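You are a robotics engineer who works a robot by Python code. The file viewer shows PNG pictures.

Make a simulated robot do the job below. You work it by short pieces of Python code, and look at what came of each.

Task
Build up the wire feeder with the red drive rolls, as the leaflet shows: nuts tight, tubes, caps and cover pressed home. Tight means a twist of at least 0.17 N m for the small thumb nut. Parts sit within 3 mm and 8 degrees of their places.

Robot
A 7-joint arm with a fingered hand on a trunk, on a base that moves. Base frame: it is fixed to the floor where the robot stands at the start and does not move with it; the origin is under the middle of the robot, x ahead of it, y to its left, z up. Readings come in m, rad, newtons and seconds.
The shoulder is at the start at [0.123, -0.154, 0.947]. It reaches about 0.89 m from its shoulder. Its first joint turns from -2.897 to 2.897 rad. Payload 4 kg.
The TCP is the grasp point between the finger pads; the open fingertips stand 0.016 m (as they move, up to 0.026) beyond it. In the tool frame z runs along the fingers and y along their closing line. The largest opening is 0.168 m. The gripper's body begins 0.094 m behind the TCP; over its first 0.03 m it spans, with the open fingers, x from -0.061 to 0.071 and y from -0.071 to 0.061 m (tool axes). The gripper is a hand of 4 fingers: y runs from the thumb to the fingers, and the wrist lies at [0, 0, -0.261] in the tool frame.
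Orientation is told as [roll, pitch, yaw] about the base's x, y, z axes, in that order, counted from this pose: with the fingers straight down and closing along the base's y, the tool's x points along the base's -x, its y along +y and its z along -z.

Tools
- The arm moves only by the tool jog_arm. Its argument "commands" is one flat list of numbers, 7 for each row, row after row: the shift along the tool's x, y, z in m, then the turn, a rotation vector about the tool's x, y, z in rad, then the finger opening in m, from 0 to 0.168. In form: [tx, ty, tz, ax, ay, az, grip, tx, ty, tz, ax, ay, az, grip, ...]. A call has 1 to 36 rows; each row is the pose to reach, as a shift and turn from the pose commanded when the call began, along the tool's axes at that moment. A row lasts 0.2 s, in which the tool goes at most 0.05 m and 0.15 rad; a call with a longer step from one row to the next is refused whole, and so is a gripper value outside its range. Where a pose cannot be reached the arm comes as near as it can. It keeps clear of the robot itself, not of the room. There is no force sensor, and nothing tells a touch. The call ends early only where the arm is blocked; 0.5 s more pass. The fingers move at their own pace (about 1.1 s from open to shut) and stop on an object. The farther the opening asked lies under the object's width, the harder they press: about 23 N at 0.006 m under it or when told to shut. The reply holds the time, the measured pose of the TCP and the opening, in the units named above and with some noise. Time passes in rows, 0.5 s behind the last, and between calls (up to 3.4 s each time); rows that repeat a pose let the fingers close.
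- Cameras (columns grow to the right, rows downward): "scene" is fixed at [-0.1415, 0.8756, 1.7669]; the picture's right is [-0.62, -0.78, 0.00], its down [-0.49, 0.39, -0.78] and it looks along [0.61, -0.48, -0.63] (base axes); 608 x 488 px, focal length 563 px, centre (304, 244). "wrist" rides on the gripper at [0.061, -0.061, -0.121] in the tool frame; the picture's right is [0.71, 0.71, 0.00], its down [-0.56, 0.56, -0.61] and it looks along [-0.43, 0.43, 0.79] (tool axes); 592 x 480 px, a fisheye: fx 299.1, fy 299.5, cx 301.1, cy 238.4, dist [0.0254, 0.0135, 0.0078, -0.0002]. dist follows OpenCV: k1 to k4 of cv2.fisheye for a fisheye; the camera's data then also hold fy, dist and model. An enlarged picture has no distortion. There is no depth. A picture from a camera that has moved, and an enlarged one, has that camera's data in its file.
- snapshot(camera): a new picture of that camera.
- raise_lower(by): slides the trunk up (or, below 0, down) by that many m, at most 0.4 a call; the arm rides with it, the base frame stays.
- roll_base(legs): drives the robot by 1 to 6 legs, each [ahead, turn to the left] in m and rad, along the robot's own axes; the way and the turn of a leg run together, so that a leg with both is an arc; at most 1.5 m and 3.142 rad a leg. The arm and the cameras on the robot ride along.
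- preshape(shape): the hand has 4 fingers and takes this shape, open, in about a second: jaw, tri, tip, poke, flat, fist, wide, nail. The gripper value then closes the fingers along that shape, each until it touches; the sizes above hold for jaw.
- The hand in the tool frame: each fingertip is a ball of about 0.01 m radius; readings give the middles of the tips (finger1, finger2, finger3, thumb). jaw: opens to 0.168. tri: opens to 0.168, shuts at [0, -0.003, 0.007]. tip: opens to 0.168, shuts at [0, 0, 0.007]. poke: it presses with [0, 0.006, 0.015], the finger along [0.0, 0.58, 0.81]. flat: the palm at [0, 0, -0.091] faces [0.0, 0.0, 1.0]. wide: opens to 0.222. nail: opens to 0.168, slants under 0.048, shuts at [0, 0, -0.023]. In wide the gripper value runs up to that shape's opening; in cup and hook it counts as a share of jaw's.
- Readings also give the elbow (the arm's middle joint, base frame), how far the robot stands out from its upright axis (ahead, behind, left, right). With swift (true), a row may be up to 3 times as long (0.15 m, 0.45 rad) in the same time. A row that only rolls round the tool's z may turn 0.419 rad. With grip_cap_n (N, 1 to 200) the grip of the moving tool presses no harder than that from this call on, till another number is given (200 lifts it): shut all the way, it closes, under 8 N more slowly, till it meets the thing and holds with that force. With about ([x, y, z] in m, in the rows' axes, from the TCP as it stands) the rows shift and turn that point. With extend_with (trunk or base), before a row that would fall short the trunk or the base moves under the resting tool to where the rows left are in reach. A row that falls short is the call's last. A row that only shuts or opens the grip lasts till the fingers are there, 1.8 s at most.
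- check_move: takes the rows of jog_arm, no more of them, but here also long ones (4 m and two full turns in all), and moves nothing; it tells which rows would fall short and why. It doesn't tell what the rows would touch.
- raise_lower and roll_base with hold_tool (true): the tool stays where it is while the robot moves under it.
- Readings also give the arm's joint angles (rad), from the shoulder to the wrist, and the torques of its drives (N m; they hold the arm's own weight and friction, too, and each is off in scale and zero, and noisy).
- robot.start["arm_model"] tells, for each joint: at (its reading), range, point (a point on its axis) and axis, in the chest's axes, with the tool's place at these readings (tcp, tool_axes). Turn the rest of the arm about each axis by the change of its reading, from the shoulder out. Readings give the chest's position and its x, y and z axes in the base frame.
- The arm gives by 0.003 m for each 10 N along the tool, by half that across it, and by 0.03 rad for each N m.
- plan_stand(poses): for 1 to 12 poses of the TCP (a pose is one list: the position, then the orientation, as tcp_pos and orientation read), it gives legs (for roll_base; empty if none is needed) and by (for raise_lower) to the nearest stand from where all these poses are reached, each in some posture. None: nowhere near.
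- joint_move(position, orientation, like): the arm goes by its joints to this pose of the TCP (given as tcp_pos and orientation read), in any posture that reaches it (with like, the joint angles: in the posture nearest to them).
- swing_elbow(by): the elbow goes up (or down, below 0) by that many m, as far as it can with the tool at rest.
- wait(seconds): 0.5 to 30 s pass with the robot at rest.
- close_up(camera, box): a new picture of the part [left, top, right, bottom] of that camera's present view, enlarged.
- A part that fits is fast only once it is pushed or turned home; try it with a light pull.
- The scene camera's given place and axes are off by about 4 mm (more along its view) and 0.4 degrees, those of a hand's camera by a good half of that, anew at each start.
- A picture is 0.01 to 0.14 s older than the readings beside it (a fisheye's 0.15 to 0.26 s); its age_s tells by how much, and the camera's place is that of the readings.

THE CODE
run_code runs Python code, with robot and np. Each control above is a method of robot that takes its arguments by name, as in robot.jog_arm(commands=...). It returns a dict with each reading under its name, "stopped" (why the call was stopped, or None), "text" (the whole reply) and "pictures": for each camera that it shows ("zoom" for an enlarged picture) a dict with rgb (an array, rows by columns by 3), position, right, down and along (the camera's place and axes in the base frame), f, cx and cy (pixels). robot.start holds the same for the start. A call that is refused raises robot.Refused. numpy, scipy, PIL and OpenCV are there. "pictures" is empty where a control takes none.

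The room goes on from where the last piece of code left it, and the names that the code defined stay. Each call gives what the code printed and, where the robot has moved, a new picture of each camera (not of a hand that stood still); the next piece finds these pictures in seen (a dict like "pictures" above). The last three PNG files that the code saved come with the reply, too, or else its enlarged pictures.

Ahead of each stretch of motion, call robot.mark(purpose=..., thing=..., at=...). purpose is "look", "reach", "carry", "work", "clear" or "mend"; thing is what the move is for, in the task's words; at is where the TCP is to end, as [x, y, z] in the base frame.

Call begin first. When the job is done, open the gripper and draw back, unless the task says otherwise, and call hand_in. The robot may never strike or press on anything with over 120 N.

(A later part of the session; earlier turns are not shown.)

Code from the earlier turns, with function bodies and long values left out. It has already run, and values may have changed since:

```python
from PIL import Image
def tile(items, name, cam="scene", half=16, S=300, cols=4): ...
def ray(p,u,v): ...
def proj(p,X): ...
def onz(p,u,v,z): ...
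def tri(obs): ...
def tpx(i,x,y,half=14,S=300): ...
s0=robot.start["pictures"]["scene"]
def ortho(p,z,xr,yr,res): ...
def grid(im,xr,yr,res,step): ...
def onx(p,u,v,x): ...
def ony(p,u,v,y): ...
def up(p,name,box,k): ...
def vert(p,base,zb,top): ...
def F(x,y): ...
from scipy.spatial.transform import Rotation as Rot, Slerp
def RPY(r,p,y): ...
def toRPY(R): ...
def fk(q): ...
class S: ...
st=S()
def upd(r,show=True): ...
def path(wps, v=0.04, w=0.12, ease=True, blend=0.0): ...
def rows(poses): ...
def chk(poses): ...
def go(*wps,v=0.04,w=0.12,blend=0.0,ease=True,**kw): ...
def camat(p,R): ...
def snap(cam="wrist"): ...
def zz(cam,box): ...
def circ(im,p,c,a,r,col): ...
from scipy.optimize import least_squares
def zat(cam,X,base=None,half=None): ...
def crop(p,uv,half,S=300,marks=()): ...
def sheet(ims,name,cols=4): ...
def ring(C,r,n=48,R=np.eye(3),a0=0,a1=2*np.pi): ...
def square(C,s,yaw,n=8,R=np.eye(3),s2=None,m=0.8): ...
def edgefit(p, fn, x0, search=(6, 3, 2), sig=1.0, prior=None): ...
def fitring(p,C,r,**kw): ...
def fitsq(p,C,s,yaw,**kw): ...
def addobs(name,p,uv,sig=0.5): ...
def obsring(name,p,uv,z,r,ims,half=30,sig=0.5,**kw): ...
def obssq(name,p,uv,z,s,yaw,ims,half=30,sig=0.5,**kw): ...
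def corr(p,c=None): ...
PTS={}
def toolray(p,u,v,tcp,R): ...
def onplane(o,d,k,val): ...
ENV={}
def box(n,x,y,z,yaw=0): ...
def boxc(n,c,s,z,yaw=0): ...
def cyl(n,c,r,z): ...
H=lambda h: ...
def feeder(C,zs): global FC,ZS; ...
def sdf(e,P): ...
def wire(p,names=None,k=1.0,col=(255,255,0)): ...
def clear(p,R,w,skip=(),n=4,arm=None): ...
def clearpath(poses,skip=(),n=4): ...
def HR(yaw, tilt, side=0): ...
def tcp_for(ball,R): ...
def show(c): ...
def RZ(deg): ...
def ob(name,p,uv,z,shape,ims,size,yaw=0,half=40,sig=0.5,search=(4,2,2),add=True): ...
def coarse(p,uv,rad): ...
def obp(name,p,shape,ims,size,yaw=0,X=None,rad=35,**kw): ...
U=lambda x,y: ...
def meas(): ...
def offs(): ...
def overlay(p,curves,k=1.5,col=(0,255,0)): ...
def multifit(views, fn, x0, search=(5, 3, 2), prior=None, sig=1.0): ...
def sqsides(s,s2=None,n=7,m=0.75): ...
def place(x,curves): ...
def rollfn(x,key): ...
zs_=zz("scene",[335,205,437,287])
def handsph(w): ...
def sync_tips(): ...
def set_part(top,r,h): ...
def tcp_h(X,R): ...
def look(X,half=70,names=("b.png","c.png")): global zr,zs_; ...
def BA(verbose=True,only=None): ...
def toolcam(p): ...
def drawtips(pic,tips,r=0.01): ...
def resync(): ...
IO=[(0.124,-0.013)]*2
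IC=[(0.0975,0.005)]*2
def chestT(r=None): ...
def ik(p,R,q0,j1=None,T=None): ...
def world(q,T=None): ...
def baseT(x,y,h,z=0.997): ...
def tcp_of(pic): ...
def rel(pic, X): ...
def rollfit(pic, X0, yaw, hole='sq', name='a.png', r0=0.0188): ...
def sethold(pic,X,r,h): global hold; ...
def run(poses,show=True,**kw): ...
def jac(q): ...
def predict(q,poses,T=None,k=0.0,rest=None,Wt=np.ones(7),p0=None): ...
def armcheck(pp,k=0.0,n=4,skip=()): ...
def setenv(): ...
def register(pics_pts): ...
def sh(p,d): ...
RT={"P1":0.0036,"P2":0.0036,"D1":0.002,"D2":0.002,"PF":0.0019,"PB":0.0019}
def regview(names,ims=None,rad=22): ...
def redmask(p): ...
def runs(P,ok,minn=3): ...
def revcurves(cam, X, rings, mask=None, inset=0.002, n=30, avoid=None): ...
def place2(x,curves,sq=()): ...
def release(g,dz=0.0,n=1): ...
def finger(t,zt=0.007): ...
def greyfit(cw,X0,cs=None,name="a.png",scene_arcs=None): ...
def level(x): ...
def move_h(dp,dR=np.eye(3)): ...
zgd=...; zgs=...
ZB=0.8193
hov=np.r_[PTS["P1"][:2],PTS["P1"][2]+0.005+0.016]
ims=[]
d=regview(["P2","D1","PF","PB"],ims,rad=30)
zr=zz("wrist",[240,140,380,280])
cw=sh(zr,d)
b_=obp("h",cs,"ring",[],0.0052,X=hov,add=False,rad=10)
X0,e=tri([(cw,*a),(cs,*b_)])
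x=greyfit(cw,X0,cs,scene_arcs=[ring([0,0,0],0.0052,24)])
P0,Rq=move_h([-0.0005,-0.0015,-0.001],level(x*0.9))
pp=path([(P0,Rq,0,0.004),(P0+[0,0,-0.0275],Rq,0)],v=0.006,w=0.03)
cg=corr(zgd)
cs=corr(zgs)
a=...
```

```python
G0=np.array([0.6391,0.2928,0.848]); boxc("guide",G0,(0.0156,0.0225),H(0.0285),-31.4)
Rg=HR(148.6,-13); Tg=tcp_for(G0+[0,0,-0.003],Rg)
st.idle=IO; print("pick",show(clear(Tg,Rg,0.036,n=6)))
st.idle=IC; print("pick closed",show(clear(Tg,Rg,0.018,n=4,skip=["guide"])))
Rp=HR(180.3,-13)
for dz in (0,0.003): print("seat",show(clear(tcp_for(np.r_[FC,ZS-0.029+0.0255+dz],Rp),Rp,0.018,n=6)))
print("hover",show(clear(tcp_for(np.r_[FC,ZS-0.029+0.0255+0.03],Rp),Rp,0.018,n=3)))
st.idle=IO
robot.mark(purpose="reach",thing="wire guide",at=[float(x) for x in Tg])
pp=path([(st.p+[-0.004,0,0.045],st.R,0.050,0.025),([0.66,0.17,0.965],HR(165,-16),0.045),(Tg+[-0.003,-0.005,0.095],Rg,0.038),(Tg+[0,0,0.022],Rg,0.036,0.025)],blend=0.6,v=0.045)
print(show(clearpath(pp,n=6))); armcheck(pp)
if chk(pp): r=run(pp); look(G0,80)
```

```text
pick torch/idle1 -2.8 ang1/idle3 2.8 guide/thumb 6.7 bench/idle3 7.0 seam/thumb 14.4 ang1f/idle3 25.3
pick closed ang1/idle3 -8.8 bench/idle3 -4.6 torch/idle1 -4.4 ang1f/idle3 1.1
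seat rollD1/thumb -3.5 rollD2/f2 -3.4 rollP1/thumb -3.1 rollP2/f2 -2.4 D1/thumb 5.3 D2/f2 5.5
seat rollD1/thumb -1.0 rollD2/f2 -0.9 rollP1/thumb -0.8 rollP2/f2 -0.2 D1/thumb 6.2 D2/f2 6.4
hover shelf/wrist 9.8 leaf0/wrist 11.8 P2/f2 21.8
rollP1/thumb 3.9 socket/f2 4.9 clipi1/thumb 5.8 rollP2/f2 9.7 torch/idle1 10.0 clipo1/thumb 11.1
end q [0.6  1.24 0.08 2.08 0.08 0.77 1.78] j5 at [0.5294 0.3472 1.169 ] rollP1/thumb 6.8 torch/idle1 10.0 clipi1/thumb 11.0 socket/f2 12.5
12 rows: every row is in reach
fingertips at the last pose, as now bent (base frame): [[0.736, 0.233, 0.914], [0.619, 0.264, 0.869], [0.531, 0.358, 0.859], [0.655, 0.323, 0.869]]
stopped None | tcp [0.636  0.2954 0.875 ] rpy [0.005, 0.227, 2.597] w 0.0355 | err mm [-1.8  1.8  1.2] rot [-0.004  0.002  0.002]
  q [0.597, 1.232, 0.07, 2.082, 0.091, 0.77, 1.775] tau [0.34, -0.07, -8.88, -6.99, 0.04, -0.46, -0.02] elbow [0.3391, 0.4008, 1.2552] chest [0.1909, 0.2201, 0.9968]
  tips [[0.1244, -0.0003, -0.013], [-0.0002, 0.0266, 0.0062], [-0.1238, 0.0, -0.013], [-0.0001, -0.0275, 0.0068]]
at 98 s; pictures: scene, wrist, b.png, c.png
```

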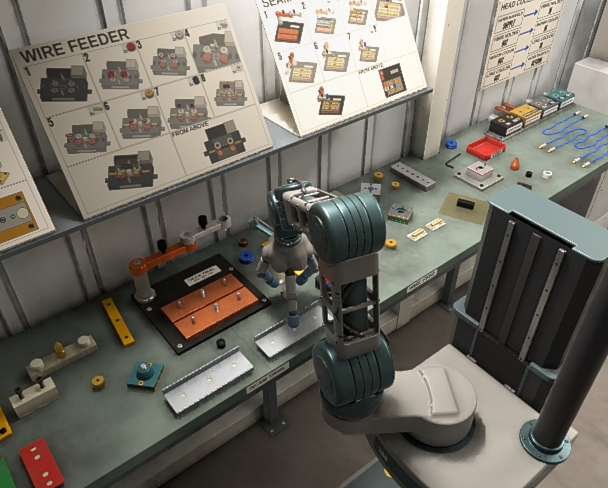

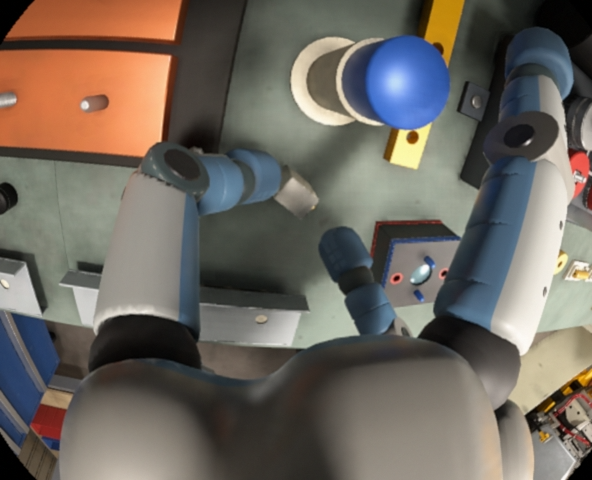

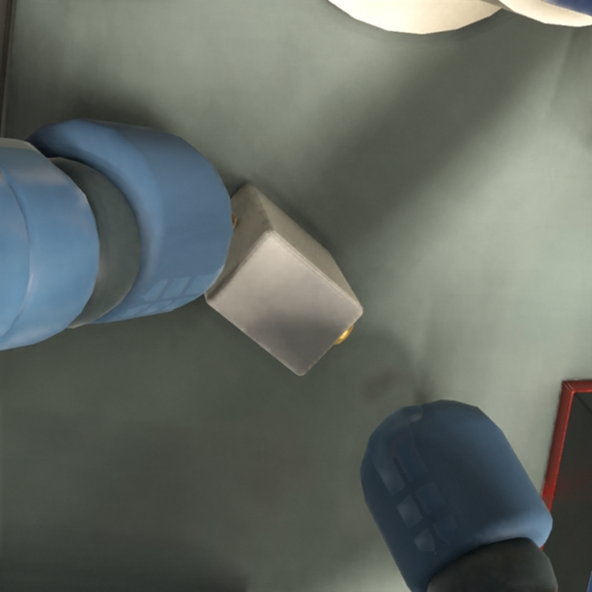

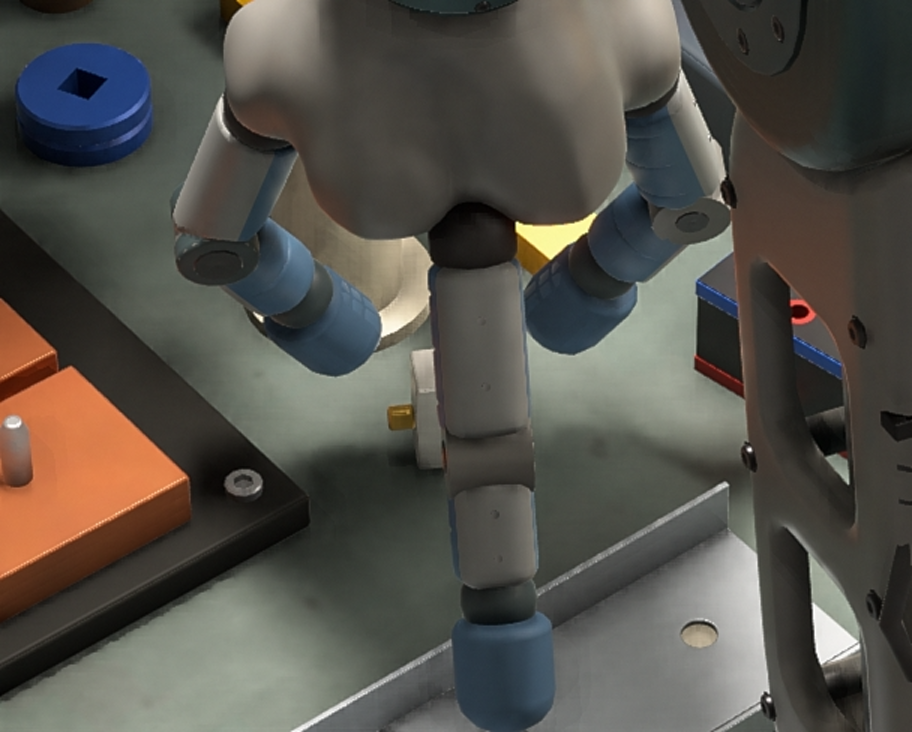

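```python
zto=zz("wrist",[280,0,470,190]); ct=corr(zto)
C,rr,e=fitring(ct,np.array([0.709,0.279,ZB+0.004]),0.026,search=(30,15,6,3)); print("foot",C,rr,e)
cs=corr(zgs); print("scene foot",onz(cs,226,170,ZB+0.004))
for nm,uv in (("collar L",(178,68)),("collar R",(266,68))): print(nm,vert(cs,(226,170),ZB+0.004,uv)[1])
Image.fromarray(overlay(ct,[ring(C,rr)]+[ring([C[0],C[1],ZB+h],r_) for h,r_ in ((0.062,0.0155),(0.088,0.0135))],1.3)).save("a.png")
def rectfit(c,X0,yaw,s=(0.0156,0.0225),sides=(0,1,2,3),search=(14,8,4,2)):
    S4=sqsides(s[0],s[1],n=9,m=0.7)
    fn=lambda x,k:[S4[i]@RZ(np.degrees(x[2])).T+[x[0],x[1],X0[2]] for i in sides]
    d=coarse(c,proj(c,np.vstack(fn([X0[0],X0[1],np.radians(yaw)],0))),30); X0=onz(c,*(proj(c,X0)[0]+d),X0[2])
    x,e=multifit([(c,0,1)],fn,[X0[0],X0[1],np.radians(yaw)],search=search); return np.r_[x[:2],X0[2]],np.degrees(x[2]),e,fn(x,0)
Xv,yv,e,cu=rectfit(corr(zr),G0,-31.4); print(Xv,yv,e); Image.fromarray(overlay(zr,cu,1.3)).save("b.png")
```

```text
foot [0.7088 0.2829 0.8233] 0.026954718272174997 0.11321540440901175
scene foot [0.7068 0.2811 0.8233]
collar L [0.7168 0.2959 0.8805]
collar R [0.6964 0.2666 0.8787]
[0.6395 0.2948 0.848 ] -31.45754762751476 1.1034130045052495
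at 98 s; pictures: a.png, b.png
```

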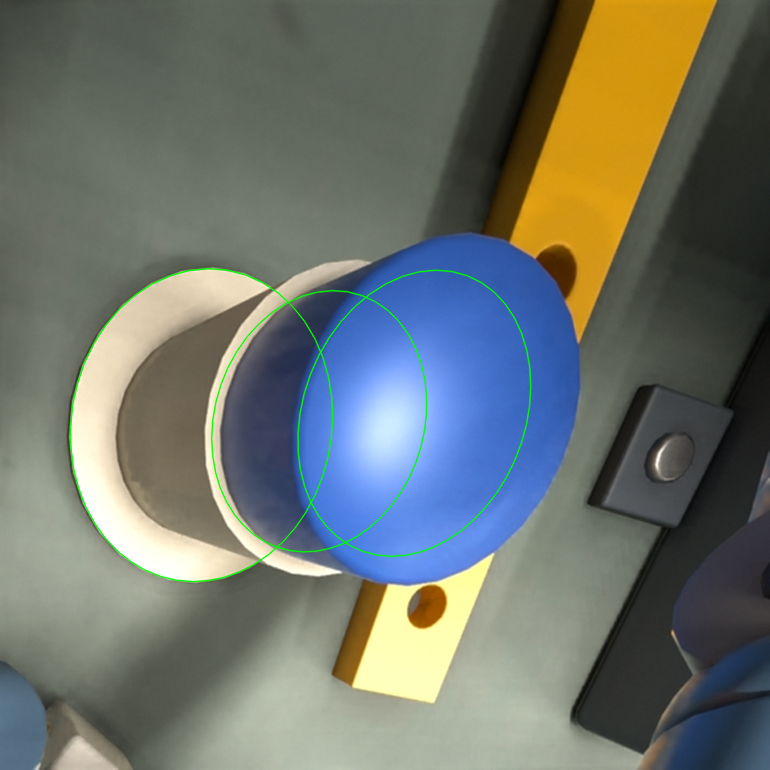

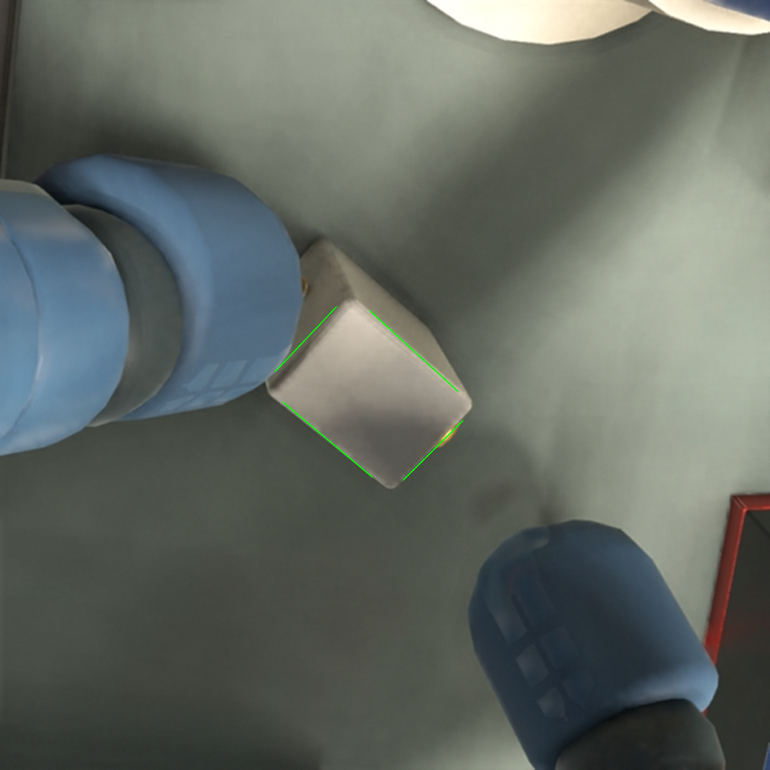

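```python
pv,Rv=tcp_of(zr); dv=st.p-pv; dv[2]=0
Xv=Xv+RZ(-31.4)@np.array([0,-0.0005,0])
cyl("torch",C+dv,0.018,H(0.06)); cyl("torch2",C+dv,0.016,H(0.096)); cyl("torchfoot",C+dv,0.027,H(0.004))
for yaw in (148.6,145,142,139):
  for tilt in (-12,-13):
    Rg=HR(yaw,tilt); Tg=tcp_for(Xv+dv+[0,0,-0.003],Rg)
    st.idle=IO; a=show(clear(Tg,Rg,0.034,n=3,skip=["guide"])); st.idle=[(0.115,-0.005)]*2
    Rp=RZ(31.75)@Rg; b=show(clear(Tg,Rg,0.018,n=3,skip=["guide"])); st.idle=IC
    print(yaw,tilt,a,"|",b,"|",show(clear(tcp_for(np.r_[FC,ZS-0.029+0.0255+0.004],Rp),Rp,0.018,n=2)),show(clear(tcp_for(np.r_[FC,0.91],Rp),Rp,0.018,n=1)))
st.idle=IO
```

```text
148.6 -12 torch2/idle1 4.9 ang1/idle3 5.0 bench/idle3 9.2 | ang1/idle3 -1.0 torch2/idle1 0.6 bench/idle3 3.2 | rollD1/thumb -0.2 rollD2/f2 -0.0 shelf/wrist 5.2
148.6 -13 ang1/idle3 2.8 torch2/idle1 5.1 bench/idle3 7.0 | ang1/idle3 -3.0 torch2/idle1 1.1 bench/idle3 1.2 | rollD1/thumb -0.2 rollD2/f2 -0.1 shelf/wrist 9.8
145 -12 ang1/idle3 5.0 torch2/idle1 8.0 bench/idle3 9.2 | ang1/idle3 -1.0 bench/idle3 3.2 torch2/idle1 4.1 | rollD2/f2 -0.5 rollP1/thumb -0.5 shelf/wrist 5.1
145 -13 ang1/idle3 2.8 bench/idle3 7.0 torch2/idle1 8.5 | ang1/idle3 -3.0 bench/idle3 1.2 torch2/idle1 4.6 | rollD2/f2 -0.5 rollP1/thumb -0.5 shelf/wrist 9.7
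142 -12 ang1/idle3 5.0 bench/idle3 9.2 torch2/idle1 10.8 | ang1/idle3 -1.0 bench/idle3 3.2 torch2/idle1 7.3 | rollP1/thumb -0.9 rollD2/f2 -0.8 shelf/wrist 4.9
142 -13 ang1/idle3 2.8 bench/idle3 7.0 torch2/idle1 11.2 | ang1/idle3 -3.0 bench/idle3 1.2 torch2/idle1 7.5 | rollP1/thumb -0.9 rollD2/f2 -0.8 shelf/wrist 9.4
139 -12 ang1/idle3 5.0 bench/idle3 9.2 ang1f/idle3 13.2 | ang1/idle3 -1.0 bench/idle3 3.2 ang1f/idle3 4.6 | rollP1/thumb -1.2 rollD2/f2 -1.0 shelf/wrist 4.5
139 -13 ang1/idle3 2.8 bench/idle3 7.0 ang1f/idle3 12.6 | ang1/idle3 -3.0 bench/idle3 1.2 ang1f/idle3 4.2 | rollP1/thumb -1.2 rollD2/f2 -1.0 shelf/wrist 9.0
at 98 s; pictures: none, as the robot has not moved
```

```python
Rg=HR(144,-12.5); T=tcp_for(Xv+dv+[0,0,-0.003],Rg)+[0,0,-0.0008]
pp=path([(T+[0,0,0.011],Rg,0.034),(T,Rg,0.032)],v=0.009,blend=0.3); print(T,show(clearpath(pp,n=4)))
lift=[(T+[0,0,h],Rg,0) for h in (0.006,0.02,0.045,0.075,0.09)]
robot.mark(purpose="reach",thing="wire guide",at=[float(x) for x in T])
r=run(pp+[(T,Rg,0.0)]+lift,grip_cap_n=8)
look(G0+[0,0,0.09],70)
```

```text
[0.6391 0.2931 0.851 ] ang1/idle3 3.1 guide/f2 4.5 bench/idle3 7.3 torch2/idle1 8.6
stopped None | tcp [0.6353 0.2953 0.9431] rpy [0.003, 0.218, 2.511] w 0.0188 | err mm [-3.8  2.2  2.1] rot [-0.002  0.002 -0.003]
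  q [0.613, 1.185, -0.009, 1.925, 0.162, 1.018, 1.815] tau [0.84, -0.53, -7.98, -7.85, 0.23, -0.44, 0.0] elbow [0.3196, 0.4078, 1.2636] chest [0.191, 0.22, 0.9968]
  tips [[0.1029, 0.0004, 0.0021], [0.0, 0.02, 0.0066], [-0.105, -0.0002, 0.0011], [0.0003, -0.018, 0.007]]
at 102 s; pictures: scene, wrist, b.png, c.png
```

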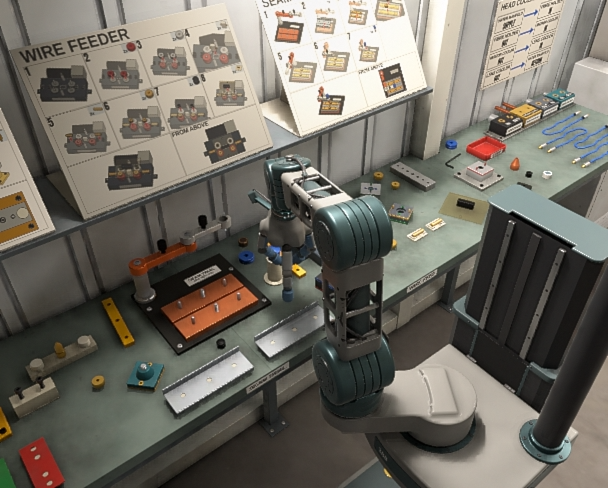

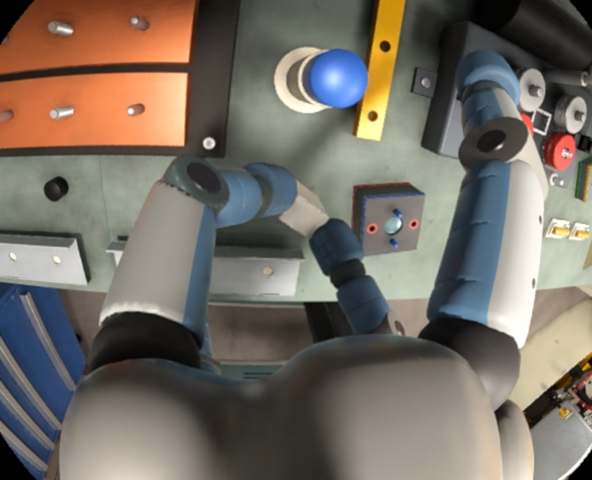

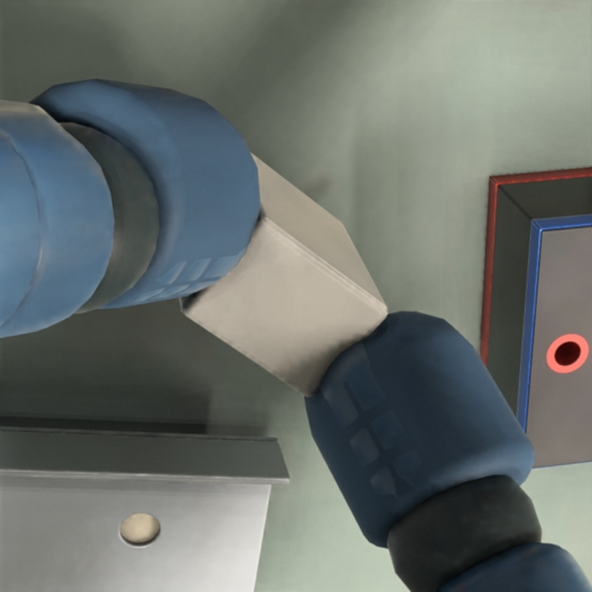

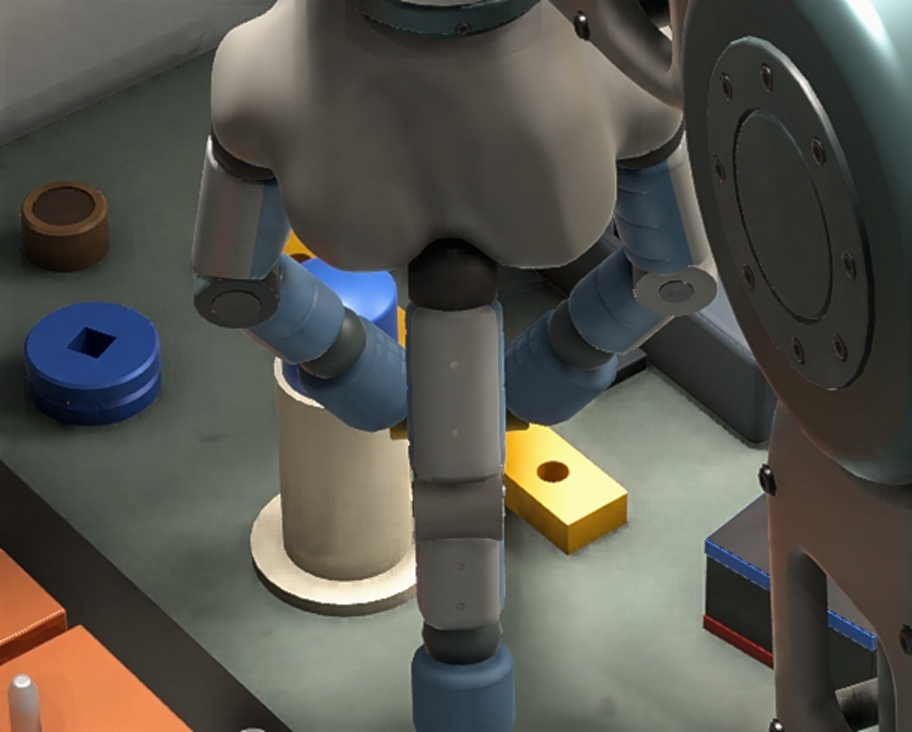

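```python
def sync_cmd():
    rng=np.random.default_rng(0); tips=np.array(st.last["fingertips"]); A=[];B=[]
    for i in range(8):
        t=rng.uniform(-0.03,0.03,3)*[1,1,0.3]; w=rng.uniform(-0.05,0.05,3)
        o=robot.check_move(commands=[float(v) for v in np.r_[t,w,st.g]])
        A.append(tips@Rot.from_rotvec(w).as_matrix().T+t); B.append(o["fingertips at the last pose, as now bent (base frame)"])
    A=np.vstack(A);B=np.vstack(B); Rr,_=Rot.align_vectors(B-B.mean(0),A-A.mean(0)); R=Rr.as_matrix(); p=B.mean(0)-R@A.mean(0)
    print("sync mm",np.round((p-st.p)*1e3,1),np.round(Rot.from_matrix(R@st.R.T).as_rotvec(),4),"res",np.abs(A@R.T+p-B).max().round(4),"meas-cmd",np.round((meas()[0]-p)*1e3,1))
    st.p,st.R=p,R
sync_cmd(); sync_tips(); st.held=0.018
GW,GL,GH=0.0156,0.0216,0.0285
def seg(a,b,n=8,m=0.12): return np.linspace(np.array(a)+(np.array(b)-a)*m,np.array(b)+(np.array(a)-b)*m,n)
def gcurves():
    w,l=GW/2,GL/2
    return [seg([-w,-l,-0.0003],[-w,l*0.8,-0.0003]),seg([w,-l,-GH+0.0003],[w,l*0.7,-GH+0.0003]),seg([w-0.0003,-l,-GH],[w-0.0003,-l,0]),seg([w-0.0003,-l,-0.0003],[w-0.0003,l*0.7,-0.0003]),seg([w,-l,-0.0003],[w*0.2,-l,-0.0003],4),seg([-w,l,-0.0003],[-w*0.2,l,-0.0003],4)]
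def gfit(c,pts,x0,prior):
    w,l=GW/2,GL/2; M=np.array([[w,-l,0],[-w,-l,0],[-w,l,0],[w,-l,-GH]])*[0.96,0.97,1]
    f=lambda x:np.r_[(proj(c,place(x,[M])[0])-pts).ravel()/2,(x-x0)*prior]
    x=least_squares(f,x0,x_scale="jac").x; x1=x.copy()
    x,e=multifit([(c,0,1)],lambda x,k:place(x,gcurves()),x,search=(5,3,2),prior=np.array(prior)*2); return x,e
pv,Rv=tcp_of(zr); c=corr(zr)
x0=np.r_[pv+Rv@np.array([0,0.0005,0.004]),0,0,np.radians(-32)]
x,e=gfit(c,np.array([[388,311],[308,396],[183,310],[343,223]]),x0,[300,300,1500,10,10,1])
print(x[:3],np.degrees(x[3:]),e,Rv.T@(x[:3]-pv)); Image.fromarray(overlay(zr,place(x,gcurves()),1.5)).save("a.png")
```

```text
sync mm [-1.8  0.6  1. ] [-0.001  -0.0008  0.0029] res 0.0007 meas-cmd [-2.   1.7  1.1]
[0.6395 0.2943 0.9417] [  0.8733  -0.5762 -31.7982] 0.22920155325030417 [ 0.0029 -0.0011  0.0003]
at 102 s; pictures: scene, wrist, a.png
```

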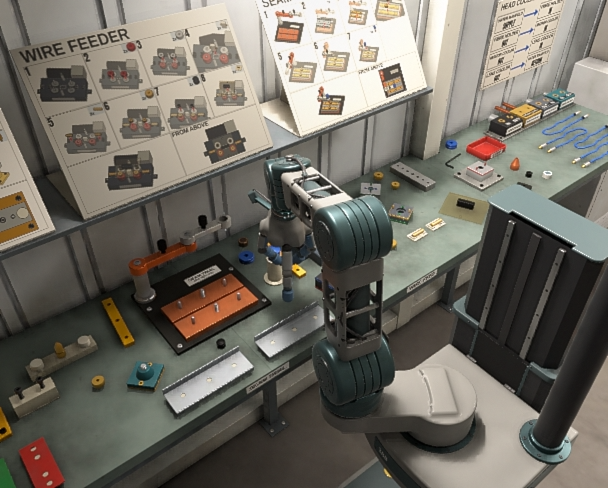

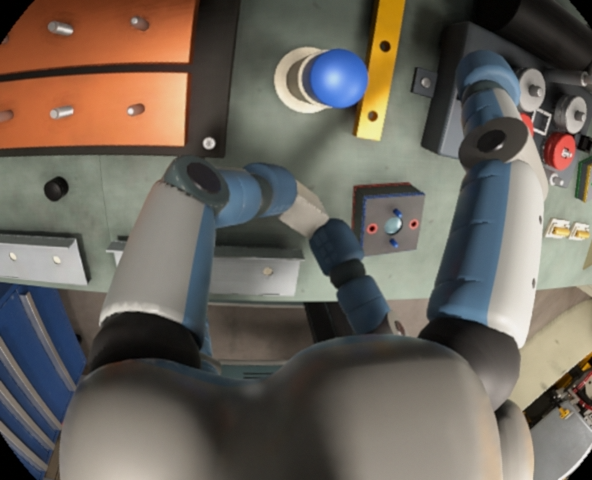

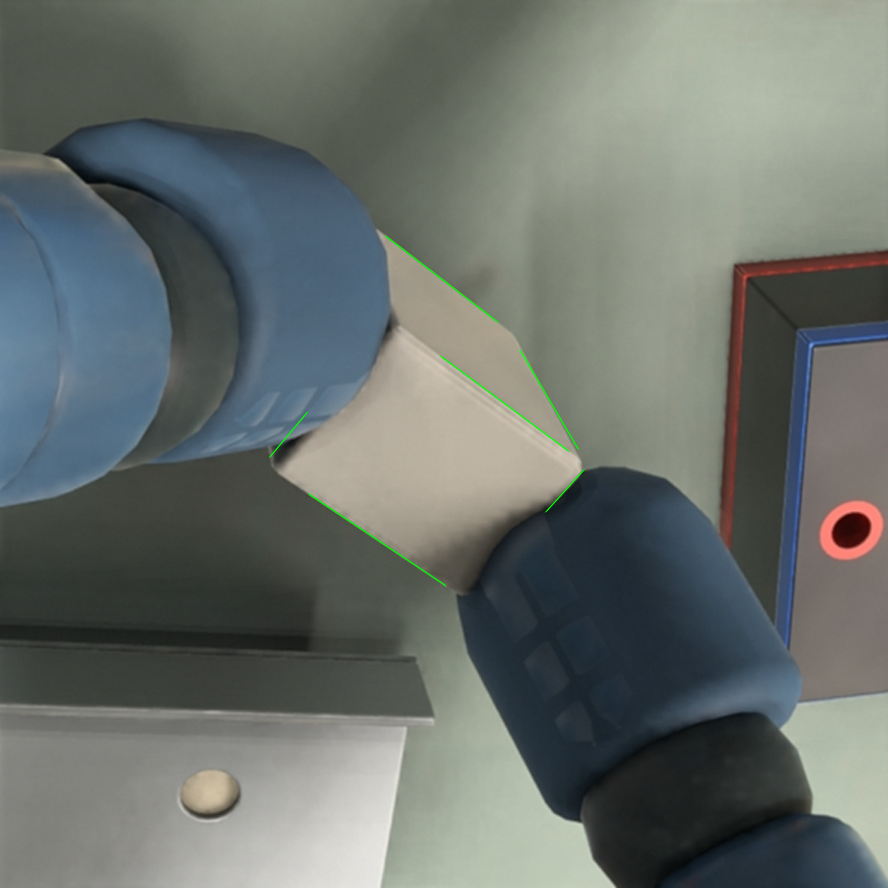

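```python
GW,GL=0.016,0.022
hold=np.array([0.0014,0.0003,0.003]); 
def boxpart(top,s,h,yaw):
    P=np.vstack([square([0,0,-dz],s[0],np.radians(yaw),n=3,m=1,s2=s[1]) for dz in (0,h/2,h)])+top; st.part=(P-st.p)@st.R
boxpart(st.p+st.R@hold,(GW,GL),GH,-31.8); ENV.pop("guide",None); st.idle=IC
Rp=RZ(0.35+31.8)@st.R; Pm=tcp_h([0.70,0.075,0.955],Rp)
def occl(pts,X):
    o=corr(s0)["position"]; d=np.array(X)-o; d/=np.linalg.norm(d); best=1
    for a,b,r_ in ((pts[1],pts[2],0.055),(pts[2],pts[3],0.055),(pts[3],pts[3],0.06),(pts[3],pts[4],0.04),(pts[4],pts[5],0.042)):
        P=np.linspace(a,b,10)-o; best=min(best,(np.linalg.norm(P-np.outer(P@d,d),axis=1)-r_).min())
    return round(best,3)
q=np.array(st.last["joint angles"])
def simjm(q,qq,w,skip=()):
    tr=[world(q+(qq-q)*s) for s in np.linspace(0,1,15)]
    best={}
    for t in tr:
        for d_,k,nm in clear(t[0],t[1],w,arm=t[2],n=5,skip=skip):
            if k not in best or d_<best[k][0]: best[k]=(d_,k,nm)
    return show(sorted(best.values())[:3]),np.round([t[0] for t in tr[::3]],3).tolist()
hov=np.r_[FC,ZS-0.022+0.004+GH]
for j1 in (1.4,1.6,1.8):
    qq,e=ik(Pm,Rp,np.array([j1,2.2-j1,0.15,1.7,-0.2,1.0,1.3]),j1); print(j1,np.round(qq,2),round(e,4),simjm(q,qq,0.018))
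    qe=predict(qq,[(tcp_h(hov+[0,0,0.04],Rp),Rp),(tcp_h(hov,Rp),Rp)],p0=(Pm,Rp))[-1]; print("   ",np.round(qe,2),"sight",occl(world(qe)[2],np.r_[FC,0.865]),show(clear(tcp_h(hov,Rp),Rp,0.018,arm=world(qe)[2])))
```

```text
1.4 [ 1.4   0.89  0.18  1.65 -0.32  1.12  1.2 ] 0.0 ('torch2/thumb 18.7 pinF/part 20.5 shelf/j7 29.1', [[0.637, 0.295, 0.942], [0.663, 0.256, 0.945], [0.683, 0.212, 0.948], [0.695, 0.164, 0.952], [0.7, 0.112, 0.955]])
    [ 1.4   0.86  0.35  1.63 -0.23  0.97  1.13] sight 0.015 socket/part 4.0 rollP1/thumb 4.8 rollD2/f2 4.9 rollD1/thumb 5.4
1.6 [ 1.6   0.62  0.09  1.75 -0.27  1.1   1.23] 0.0 ('torch2/thumb 17.2 pinF/part 20.5 shelf/j7 27.1', [[0.637, 0.295, 0.942], [0.665, 0.257, 0.945], [0.686, 0.212, 0.948], [0.698, 0.163, 0.951], [0.701, 0.111, 0.955]])
    [ 1.6   0.59  0.27  1.74 -0.2   0.93  1.17] sight 0.034 socket/part 4.0 rollP1/thumb 4.8 rollD2/f2 4.9 rollD1/thumb 5.4
1.8 [ 1.8   0.32  0.04  1.81 -0.22  1.08  1.28] 0.0 ('torch2/thumb 15.1 pinF/part 20.5 shelf/j7 22.4', [[0.637, 0.295, 0.942], [0.669, 0.257, 0.945], [0.692, 0.213, 0.948], [0.704, 0.163, 0.951], [0.704, 0.11, 0.955]])
    [ 1.8   0.31  0.22  1.81 -0.17  0.91  1.23] sight 0.057 socket/part 4.0 rollP1/thumb 4.8 rollD2/f2 4.9 rollD1/thumb 5.4
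at 102 s; pictures: none, as the robot has not moved
```

```python
def jmove(P,R,qq):
    r=robot.joint_move(position=[float(x) for x in P],orientation=[float(x) for x in toRPY(R)],like=[float(x) for x in qq]); st.p,st.R=np.array(P,float),R.copy(); upd(r); return r
robot.mark(purpose="carry",thing="wire guide",at=[float(v) for v in tcp_h(np.r_[FC,0.886],Rp)])
Pm=tcp_h([0.692,0.07,0.957],Rp); qq,e=ik(Pm,Rp,np.array([1.8,0.32,0.04,1.81,-0.22,1.08,1.28]),1.8); print(simjm(q,qq,0.018))
r=jmove(Pm,Rp,qq)
hov=np.r_[FC,ZS-0.022+0.005+GH]
pp=path([(tcp_h(hov+[-0.003,0,0.048],Rp),Rp,0,0.025),(tcp_h(hov+[0,0,0.015],Rp),Rp,0,0.02),(tcp_h(hov,Rp),Rp,0,0.01)],blend=0.5)
print(show(clearpath(pp,n=6))); armcheck(pp)
if abs(r["joint angles"][0]-1.8)<0.2 and chk(pp): r=run(pp); look(hov-[0,0,0.02],75)
```

```text
('torch2/thumb 16.2 pinF/part 19.8 shelf/j7 27.8', [[0.637, 0.295, 0.942], [0.667, 0.256, 0.945], [0.689, 0.21, 0.948], [0.699, 0.159, 0.952], [0.698, 0.106, 0.957]])
stopped None | tcp [0.6896 0.0704 0.9608] rpy [0.001, 0.218, 3.075] w 0.0184 | err mm [-0.4 -0.   1.2] rot [-0.001  0.001 -0.003]
  q [1.812, 0.328, 0.024, 1.826, -0.23, 1.089, 1.271] tau [0.2, 0.18, -8.74, -7.52, -0.03, -0.41, 0.02] elbow [0.3892, 0.2155, 1.2597] chest [0.1911, 0.22, 0.997]
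  tips [[0.102, 0.0003, 0.0037], [-0.0003, 0.0197, 0.006], [-0.1015, -0.0002, 0.0035], [0.0003, -0.018, 0.007]]
socket/part 5.0 rollP1/thumb 5.8 rollD2/f2 5.9 rollD1/thumb 6.4 rollP2/f2 7.5 shelf/j7 7.6
end q [ 1.8   0.31  0.22  1.81 -0.17  0.91  1.23] j5 at [0.6069 0.0848 1.184 ] socket/part 5.0 rollP1/thumb 5.8 rollD2/f2 5.9 rollD1/thumb 6.4
6 rows: every row is in reach
fingertips at the last pose, as now bent (base frame): [[0.826, 0.051, 0.916], [0.727, 0.038, 0.891], [0.628, 0.063, 0.872], [0.729, 0.075, 0.89]]
stopped None | tcp [0.7268 0.058  0.897 ] rpy [-0.002, 0.216, 3.077] w 0.0192 | err mm [0.3 0.9 0.2] rot [0.003 0.003 0.   ]
  q [1.791, 0.323, 0.222, 1.805, -0.166, 0.916, 1.225] tau [0.2, -0.09, -11.5, -7.12, -0.07, -0.45, -0.04] elbow [0.4306, 0.1939, 1.2461] chest [0.1911, 0.2199, 0.997]
  tips [[0.108, 0.0005, -0.0012], [-0.0003, 0.0197, 0.006], [-0.1094, 0.0004, -0.0013], [0.0003, -0.018, 0.007]]
at 106 s; pictures: scene, wrist, b.png, c.png
```

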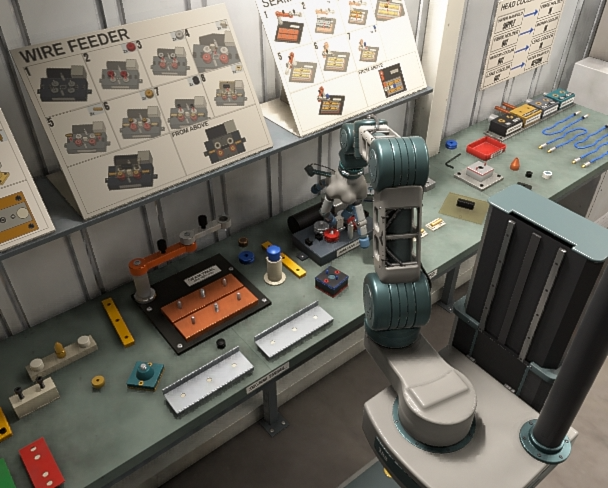

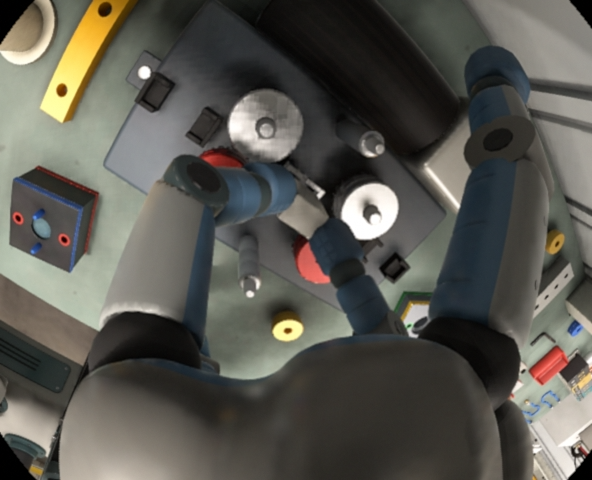

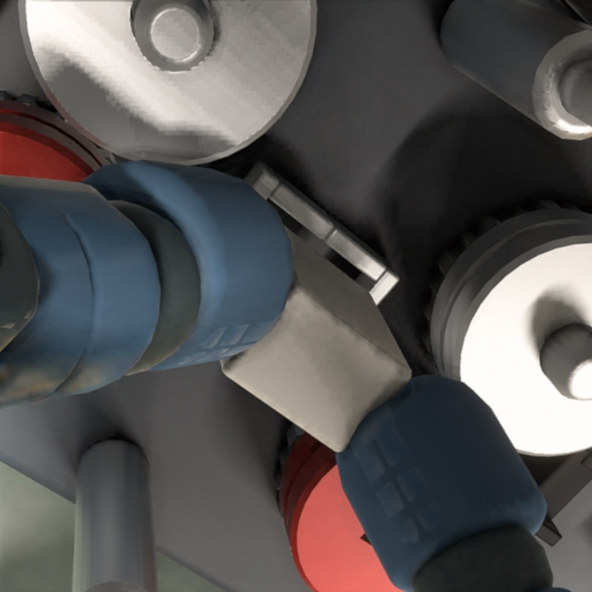

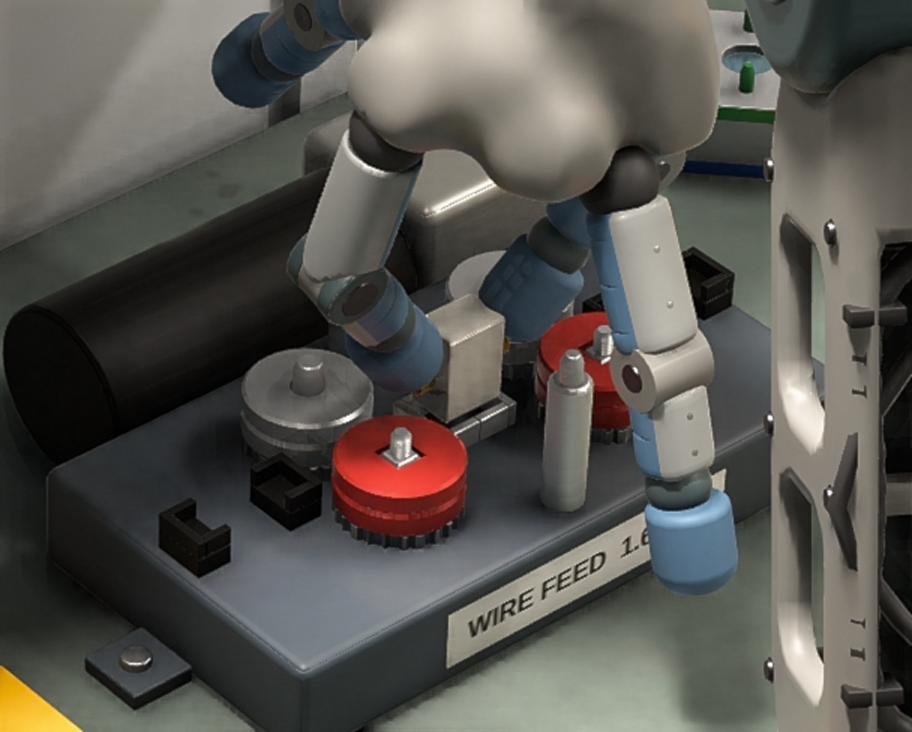

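```python
ims=[]; d=regview(["P1","P2","PF","PB"],ims,rad=30); sheet(ims,"c.png",4)
zr=zz("wrist",[250,155,360,265]); cw=sh(zr,d); cs=corr(zs_)
def gc(key,GW,GL,GH):
    w,l=GW/2,GL/2; k=0.0003
    if key==0: return [seg([-w+k,-l,-k],[-w+k,l*0.8,-k]),seg([w-k,-l,-GH+k],[w-k,l*0.7,-GH+k]),seg([w-k,-l+k,-GH],[w-k,-l+k,0]),seg([w,-l+k,-k],[w*0.3,-l+k,-k],4)]
    return [seg([-w+k,-l+k,0],[-w+k,-l+k,-GH]),seg([-w+k,-l,-GH+k],[-w+k,l,-GH+k]),seg([-w,l-k,-GH+k],[w*0.7,l-k,-GH+k],5),seg([w-k,-l,-k],[w-k,l*0.7,-k]),seg([-w+k,l-k,0],[-w+k,l-k,-GH])]
pv,Rv=tcp_of(zr); x0=np.r_[pv+d+Rv@hold,0,0,0.006]
M=np.array([[-0.0077,-0.0107,-0.0003],[-0.0077,0.0107,-0.0282],[-0.0077,-0.0107,-0.0282]]); print(proj(cs,place(x0,[M])[0])*1.5)
x=np.r_[x0,GW,GL,GH]
fn=lambda x,k:place(x,gc(k,*x[6:]))
x,e=multifit([(cw,0,0.4),(cs,1,1)],fn,x,search=(9,6,4,3,2),prior=[0,0,0,20,20,20,3000,3000,3000]); print(x[:3],np.degrees(x[3:6]),x[6:],e)
bot=place(x,[np.array([[0,0,-x[8]]])])[0][0]; print("bottom - socket mm",(bot-np.r_[FC,ZS-0.022])*1e3)
sock=[square([*FC,ZS-0.022],0.017,0.006,n=2,m=1,s2=0.023),square([*FC,ZS-0.022],0.023,0.006,n=2,m=1,s2=0.029)]
uv=proj(cs,bot+[0,0,0.01])[0]
Image.fromarray(overlay(cw,fn(x,0)+sock,1.4)).save("a.png"); Image.fromarray(crop(cs,uv,65,800,[(proj(cs,c),(0,255,0)) for c in fn(x,1)+sock])).save("b.png")
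```

```text
shift mm [0.58 1.97 3.48] res px [7.9, 3.2, 3.6, 5.5]
[[502.6396 307.2477]
 [444.1213 410.5881]
 [498.1546 383.2805]]
[0.7275 0.0568 0.8956] [-0.0329 -0.8679  0.3399] [0.0162 0.0221 0.0309] 0.16776759189227233
bottom - socket mm [-0.5532  0.182   4.0077]
at 106 s; pictures: c.png, a.png, b.png
```

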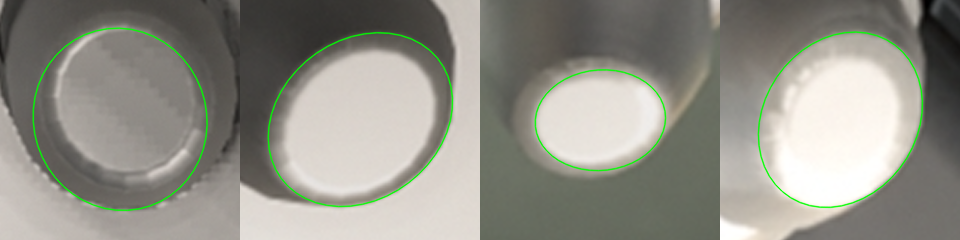

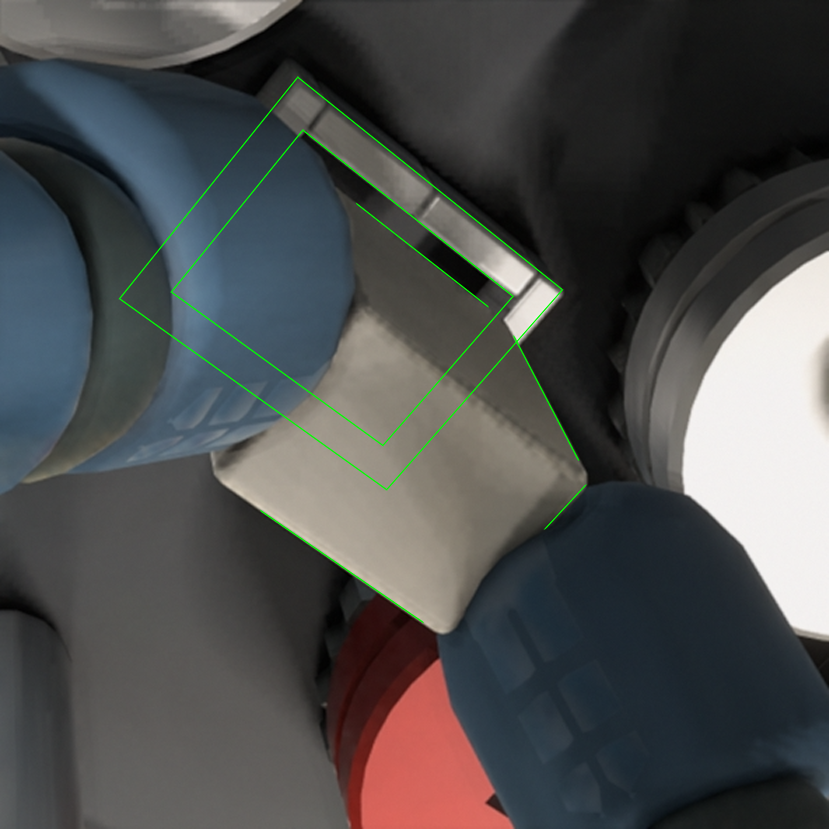

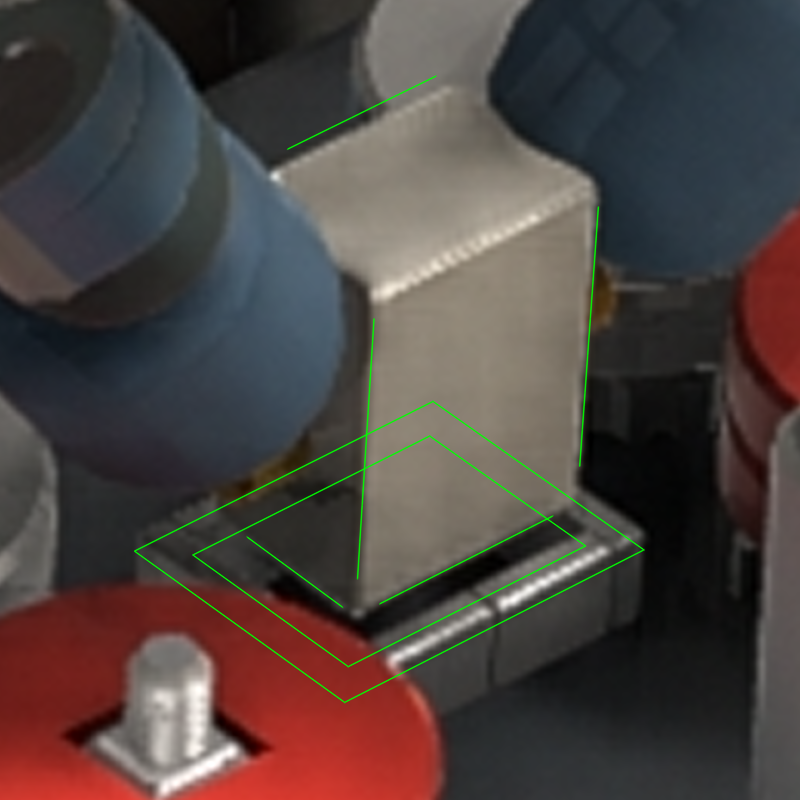

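```python
zs0=ZS-0.022
def sockc(x,key):
    a,b=0.0115,0.0145; ai,bi=0.0085,0.0115
    if key==0: cu=[seg([a,-b,0],[a,b*0.9,0]),seg([ai,-bi,0],[ai,bi*0.8,0]),seg([a,-b,0],[0.007,-b,0],4),seg([ai,-bi,0],[0.006,-bi,0],3)]
    else: cu=[seg([-ai,-bi,0],[-ai,bi*0.6,0]),seg([-a,-b,-0.0005],[-a,-b,-0.006],4),seg([-a,-b,-0.0002],[-0.005,-b,-0.0002],4),seg([a,b,-0.0002],[a,0.009,-0.0002],4)]
    return place(np.r_[x,0,0,0.006],cu)
xs,e=multifit([(cw,0,0.4),(cs,1,1)],sockc,np.r_[FC,zs0],search=(4,3,2),prior=[300,300,1000]); print("socket",xs,(xs-np.r_[FC,zs0])*1e3,e)
x=np.r_[0.7272,0.0562,0.8932,0,0,0.006,0.016,0.022,0.0285]
x,e=multifit([(cw,0,0.4),(cs,1,1)],fn,x,search=(5,4,3,2),prior=[0,0,0,20,20,20,5000,5000,5000]); print(x[:3],np.degrees(x[3:6]),x[6:],e)
bot=place(x,[np.array([[0,0,-x[8]]])])[0][0]; print("bottom - socket mm",(bot-xs)*1e3)
Image.fromarray(overlay(cw,fn(x,0)+sockc(xs,0),1.4)).save("a.png"); Image.fromarray(crop(cs,uv,65,800,[(proj(cs,c),(0,255,0)) for c in fn(x,1)+sockc(xs,1)])).save("b.png")
```

```text
socket [0.7287 0.0566 0.8621] [ 0.1276 -0.0642  1.4045] 0.23411914338118744
[0.7275 0.0577 0.894 ] [-0.4298 -0.1207  0.5096] [0.0172 0.022  0.0285] 0.12444793460533382
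bottom - socket mm [-1.0818  0.9492  3.4067]
at 106 s; pictures: a.png, b.png
```

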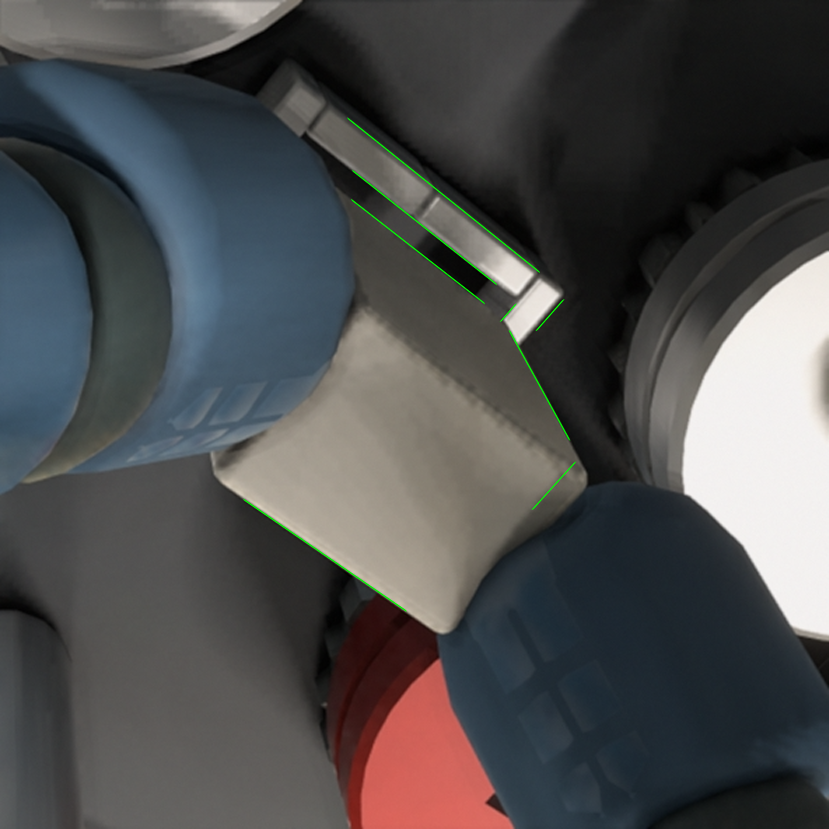

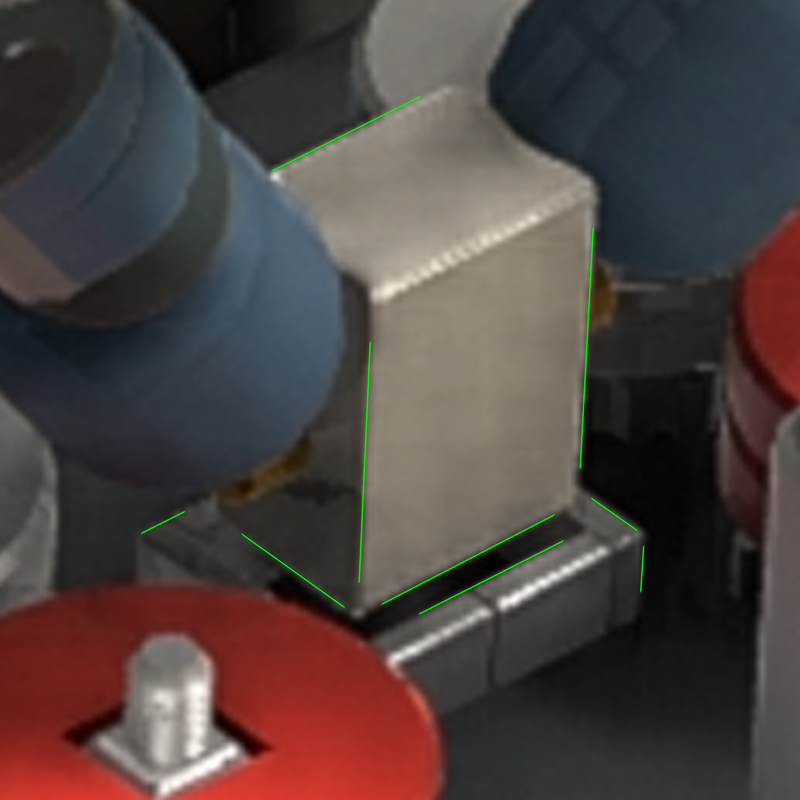

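```python
Wp=lambda x,y:np.array([(x+0.5)/1.4-0.5,(y+0.5)/1.4-0.5]); Sp=lambda x,y:uv+(np.array([x,y])-400)/(800/130)
c0=corr(zr); wc=corr(snap())
pins=[]
for n,dd in (("P1",(4,-9)),("P2",(0,1)),("PF",(0,0)),("PB",(0,2))):
    p=zat("wrist",PTS[n],wc); u=obp(n,p,"ring",[],RT[n],rad=30,add=False); pins.append((corr(p),PTS[n],u+np.array(dd)))
def f(v):
    x=v[:6]; w,l,h=v[6]/2,v[7]/2,v[8]; dd=v[9:12]; xs=v[12:15]; c=dict(c0,position=c0["position"]+dd)
    r=[(proj(c,place(x,[np.array([[w,-l,0],[-w,-l,0],[-w,l,0],[w,-l,-h]])])[0])-[Wp(590,480),Wp(445,638),Wp(205,470),Wp(497,312)]).ravel()/2.5,
       (proj(cs,place(x,[np.array([[-w,-l,0],[-w,l,0],[w,-l,0],[-w,l,-h],[-w,-l,-h]])])[0])-[Sp(601,189),Sp(374,300),Sp(455,82),Sp(358,620),Sp(577,505)]).ravel()/0.6,
       (proj(c,place(np.r_[xs,0,0,0.006],[np.array([[0.0115,-0.0145,0],[0.0115,0.0145,0],[0.0115,0,0]])])[0])-[Wp(565,293),Wp(294,82),Wp(437,194)]).ravel()/2.5,
       (proj(cs,place(np.r_[xs,0,0,0.006],[np.array([[-0.0115,-0.0145,0],[0.0115,0.0145,0],[-0.0115,0,0]])])[0])-[Sp(646,538),Sp(135,537),Sp(496,614)]).ravel()/0.6,
       np.ravel([(proj(dict(q_,position=q_["position"]+dd),X)[0]-u)/2 for q_,X,u in pins]),(xs[:2]-FC)/0.0002,dd/0.002,(v[6:9]-[0.016,0.022,0.028])/0.0004]
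    return np.concatenate(r)
so=least_squares(f,np.r_[0.7272,0.0562,0.8932,0,0,0.006,0.016,0.022,0.028,0,0,0,FC,zs0],x_scale="jac"); v=so.x
print(v[:3],np.degrees(v[3:6]),v[6:9],"d",v[9:12],"socket",v[12:15]); print(np.round(so.fun,1))
bot=place(v[:6],[np.array([[0,0,-v[8]]])])[0][0]; print("bottom - socket mm",(bot-v[12:15])*1e3)
```

```text
P1 [0.7478 0.0955 0.8842] size 0.0037 yaw 0.0 e 0.8
P2 [0.7492 0.0174 0.8843] size 0.0035 yaw 0.0 e 0.12
PF [0.6825 0.0557 0.9081] size 0.0018 yaw 0.0 e 0.22
PB [0.7757 0.0569 0.9083] size 0.0021 yaw 0.0 e 0.19
[0.7273 0.0568 0.8939] [ 1.1687 -0.5826  0.8196] [0.0159 0.022  0.0286] d [0.0004 0.0017 0.003 ] socket [0.7284 0.0567 0.8619]
[-0.9 -2.4 -0.9 -1.9 -0.6  0.7  1.3  1.7  1.4 -0.8  1.  -0.8  0.6  0.3 -1.5 -0.6  0.4  0.3 -0.1  0.4  1.  -0.5 -0.4 -0.8 -0.1 -0.3  0.2  0.3  0.1
 -0.3  1.4  0.7  0.   0.7 -2.3  0.   1.2  0.5 -0.8  0.1  0.2  0.9  1.5 -0.4  0.1  1.5]
bottom - socket mm [-0.8014  0.7241  3.3881]
at 106 s; pictures: 350_zoom.png, 351_zoom.png, 352_zoom.png
```

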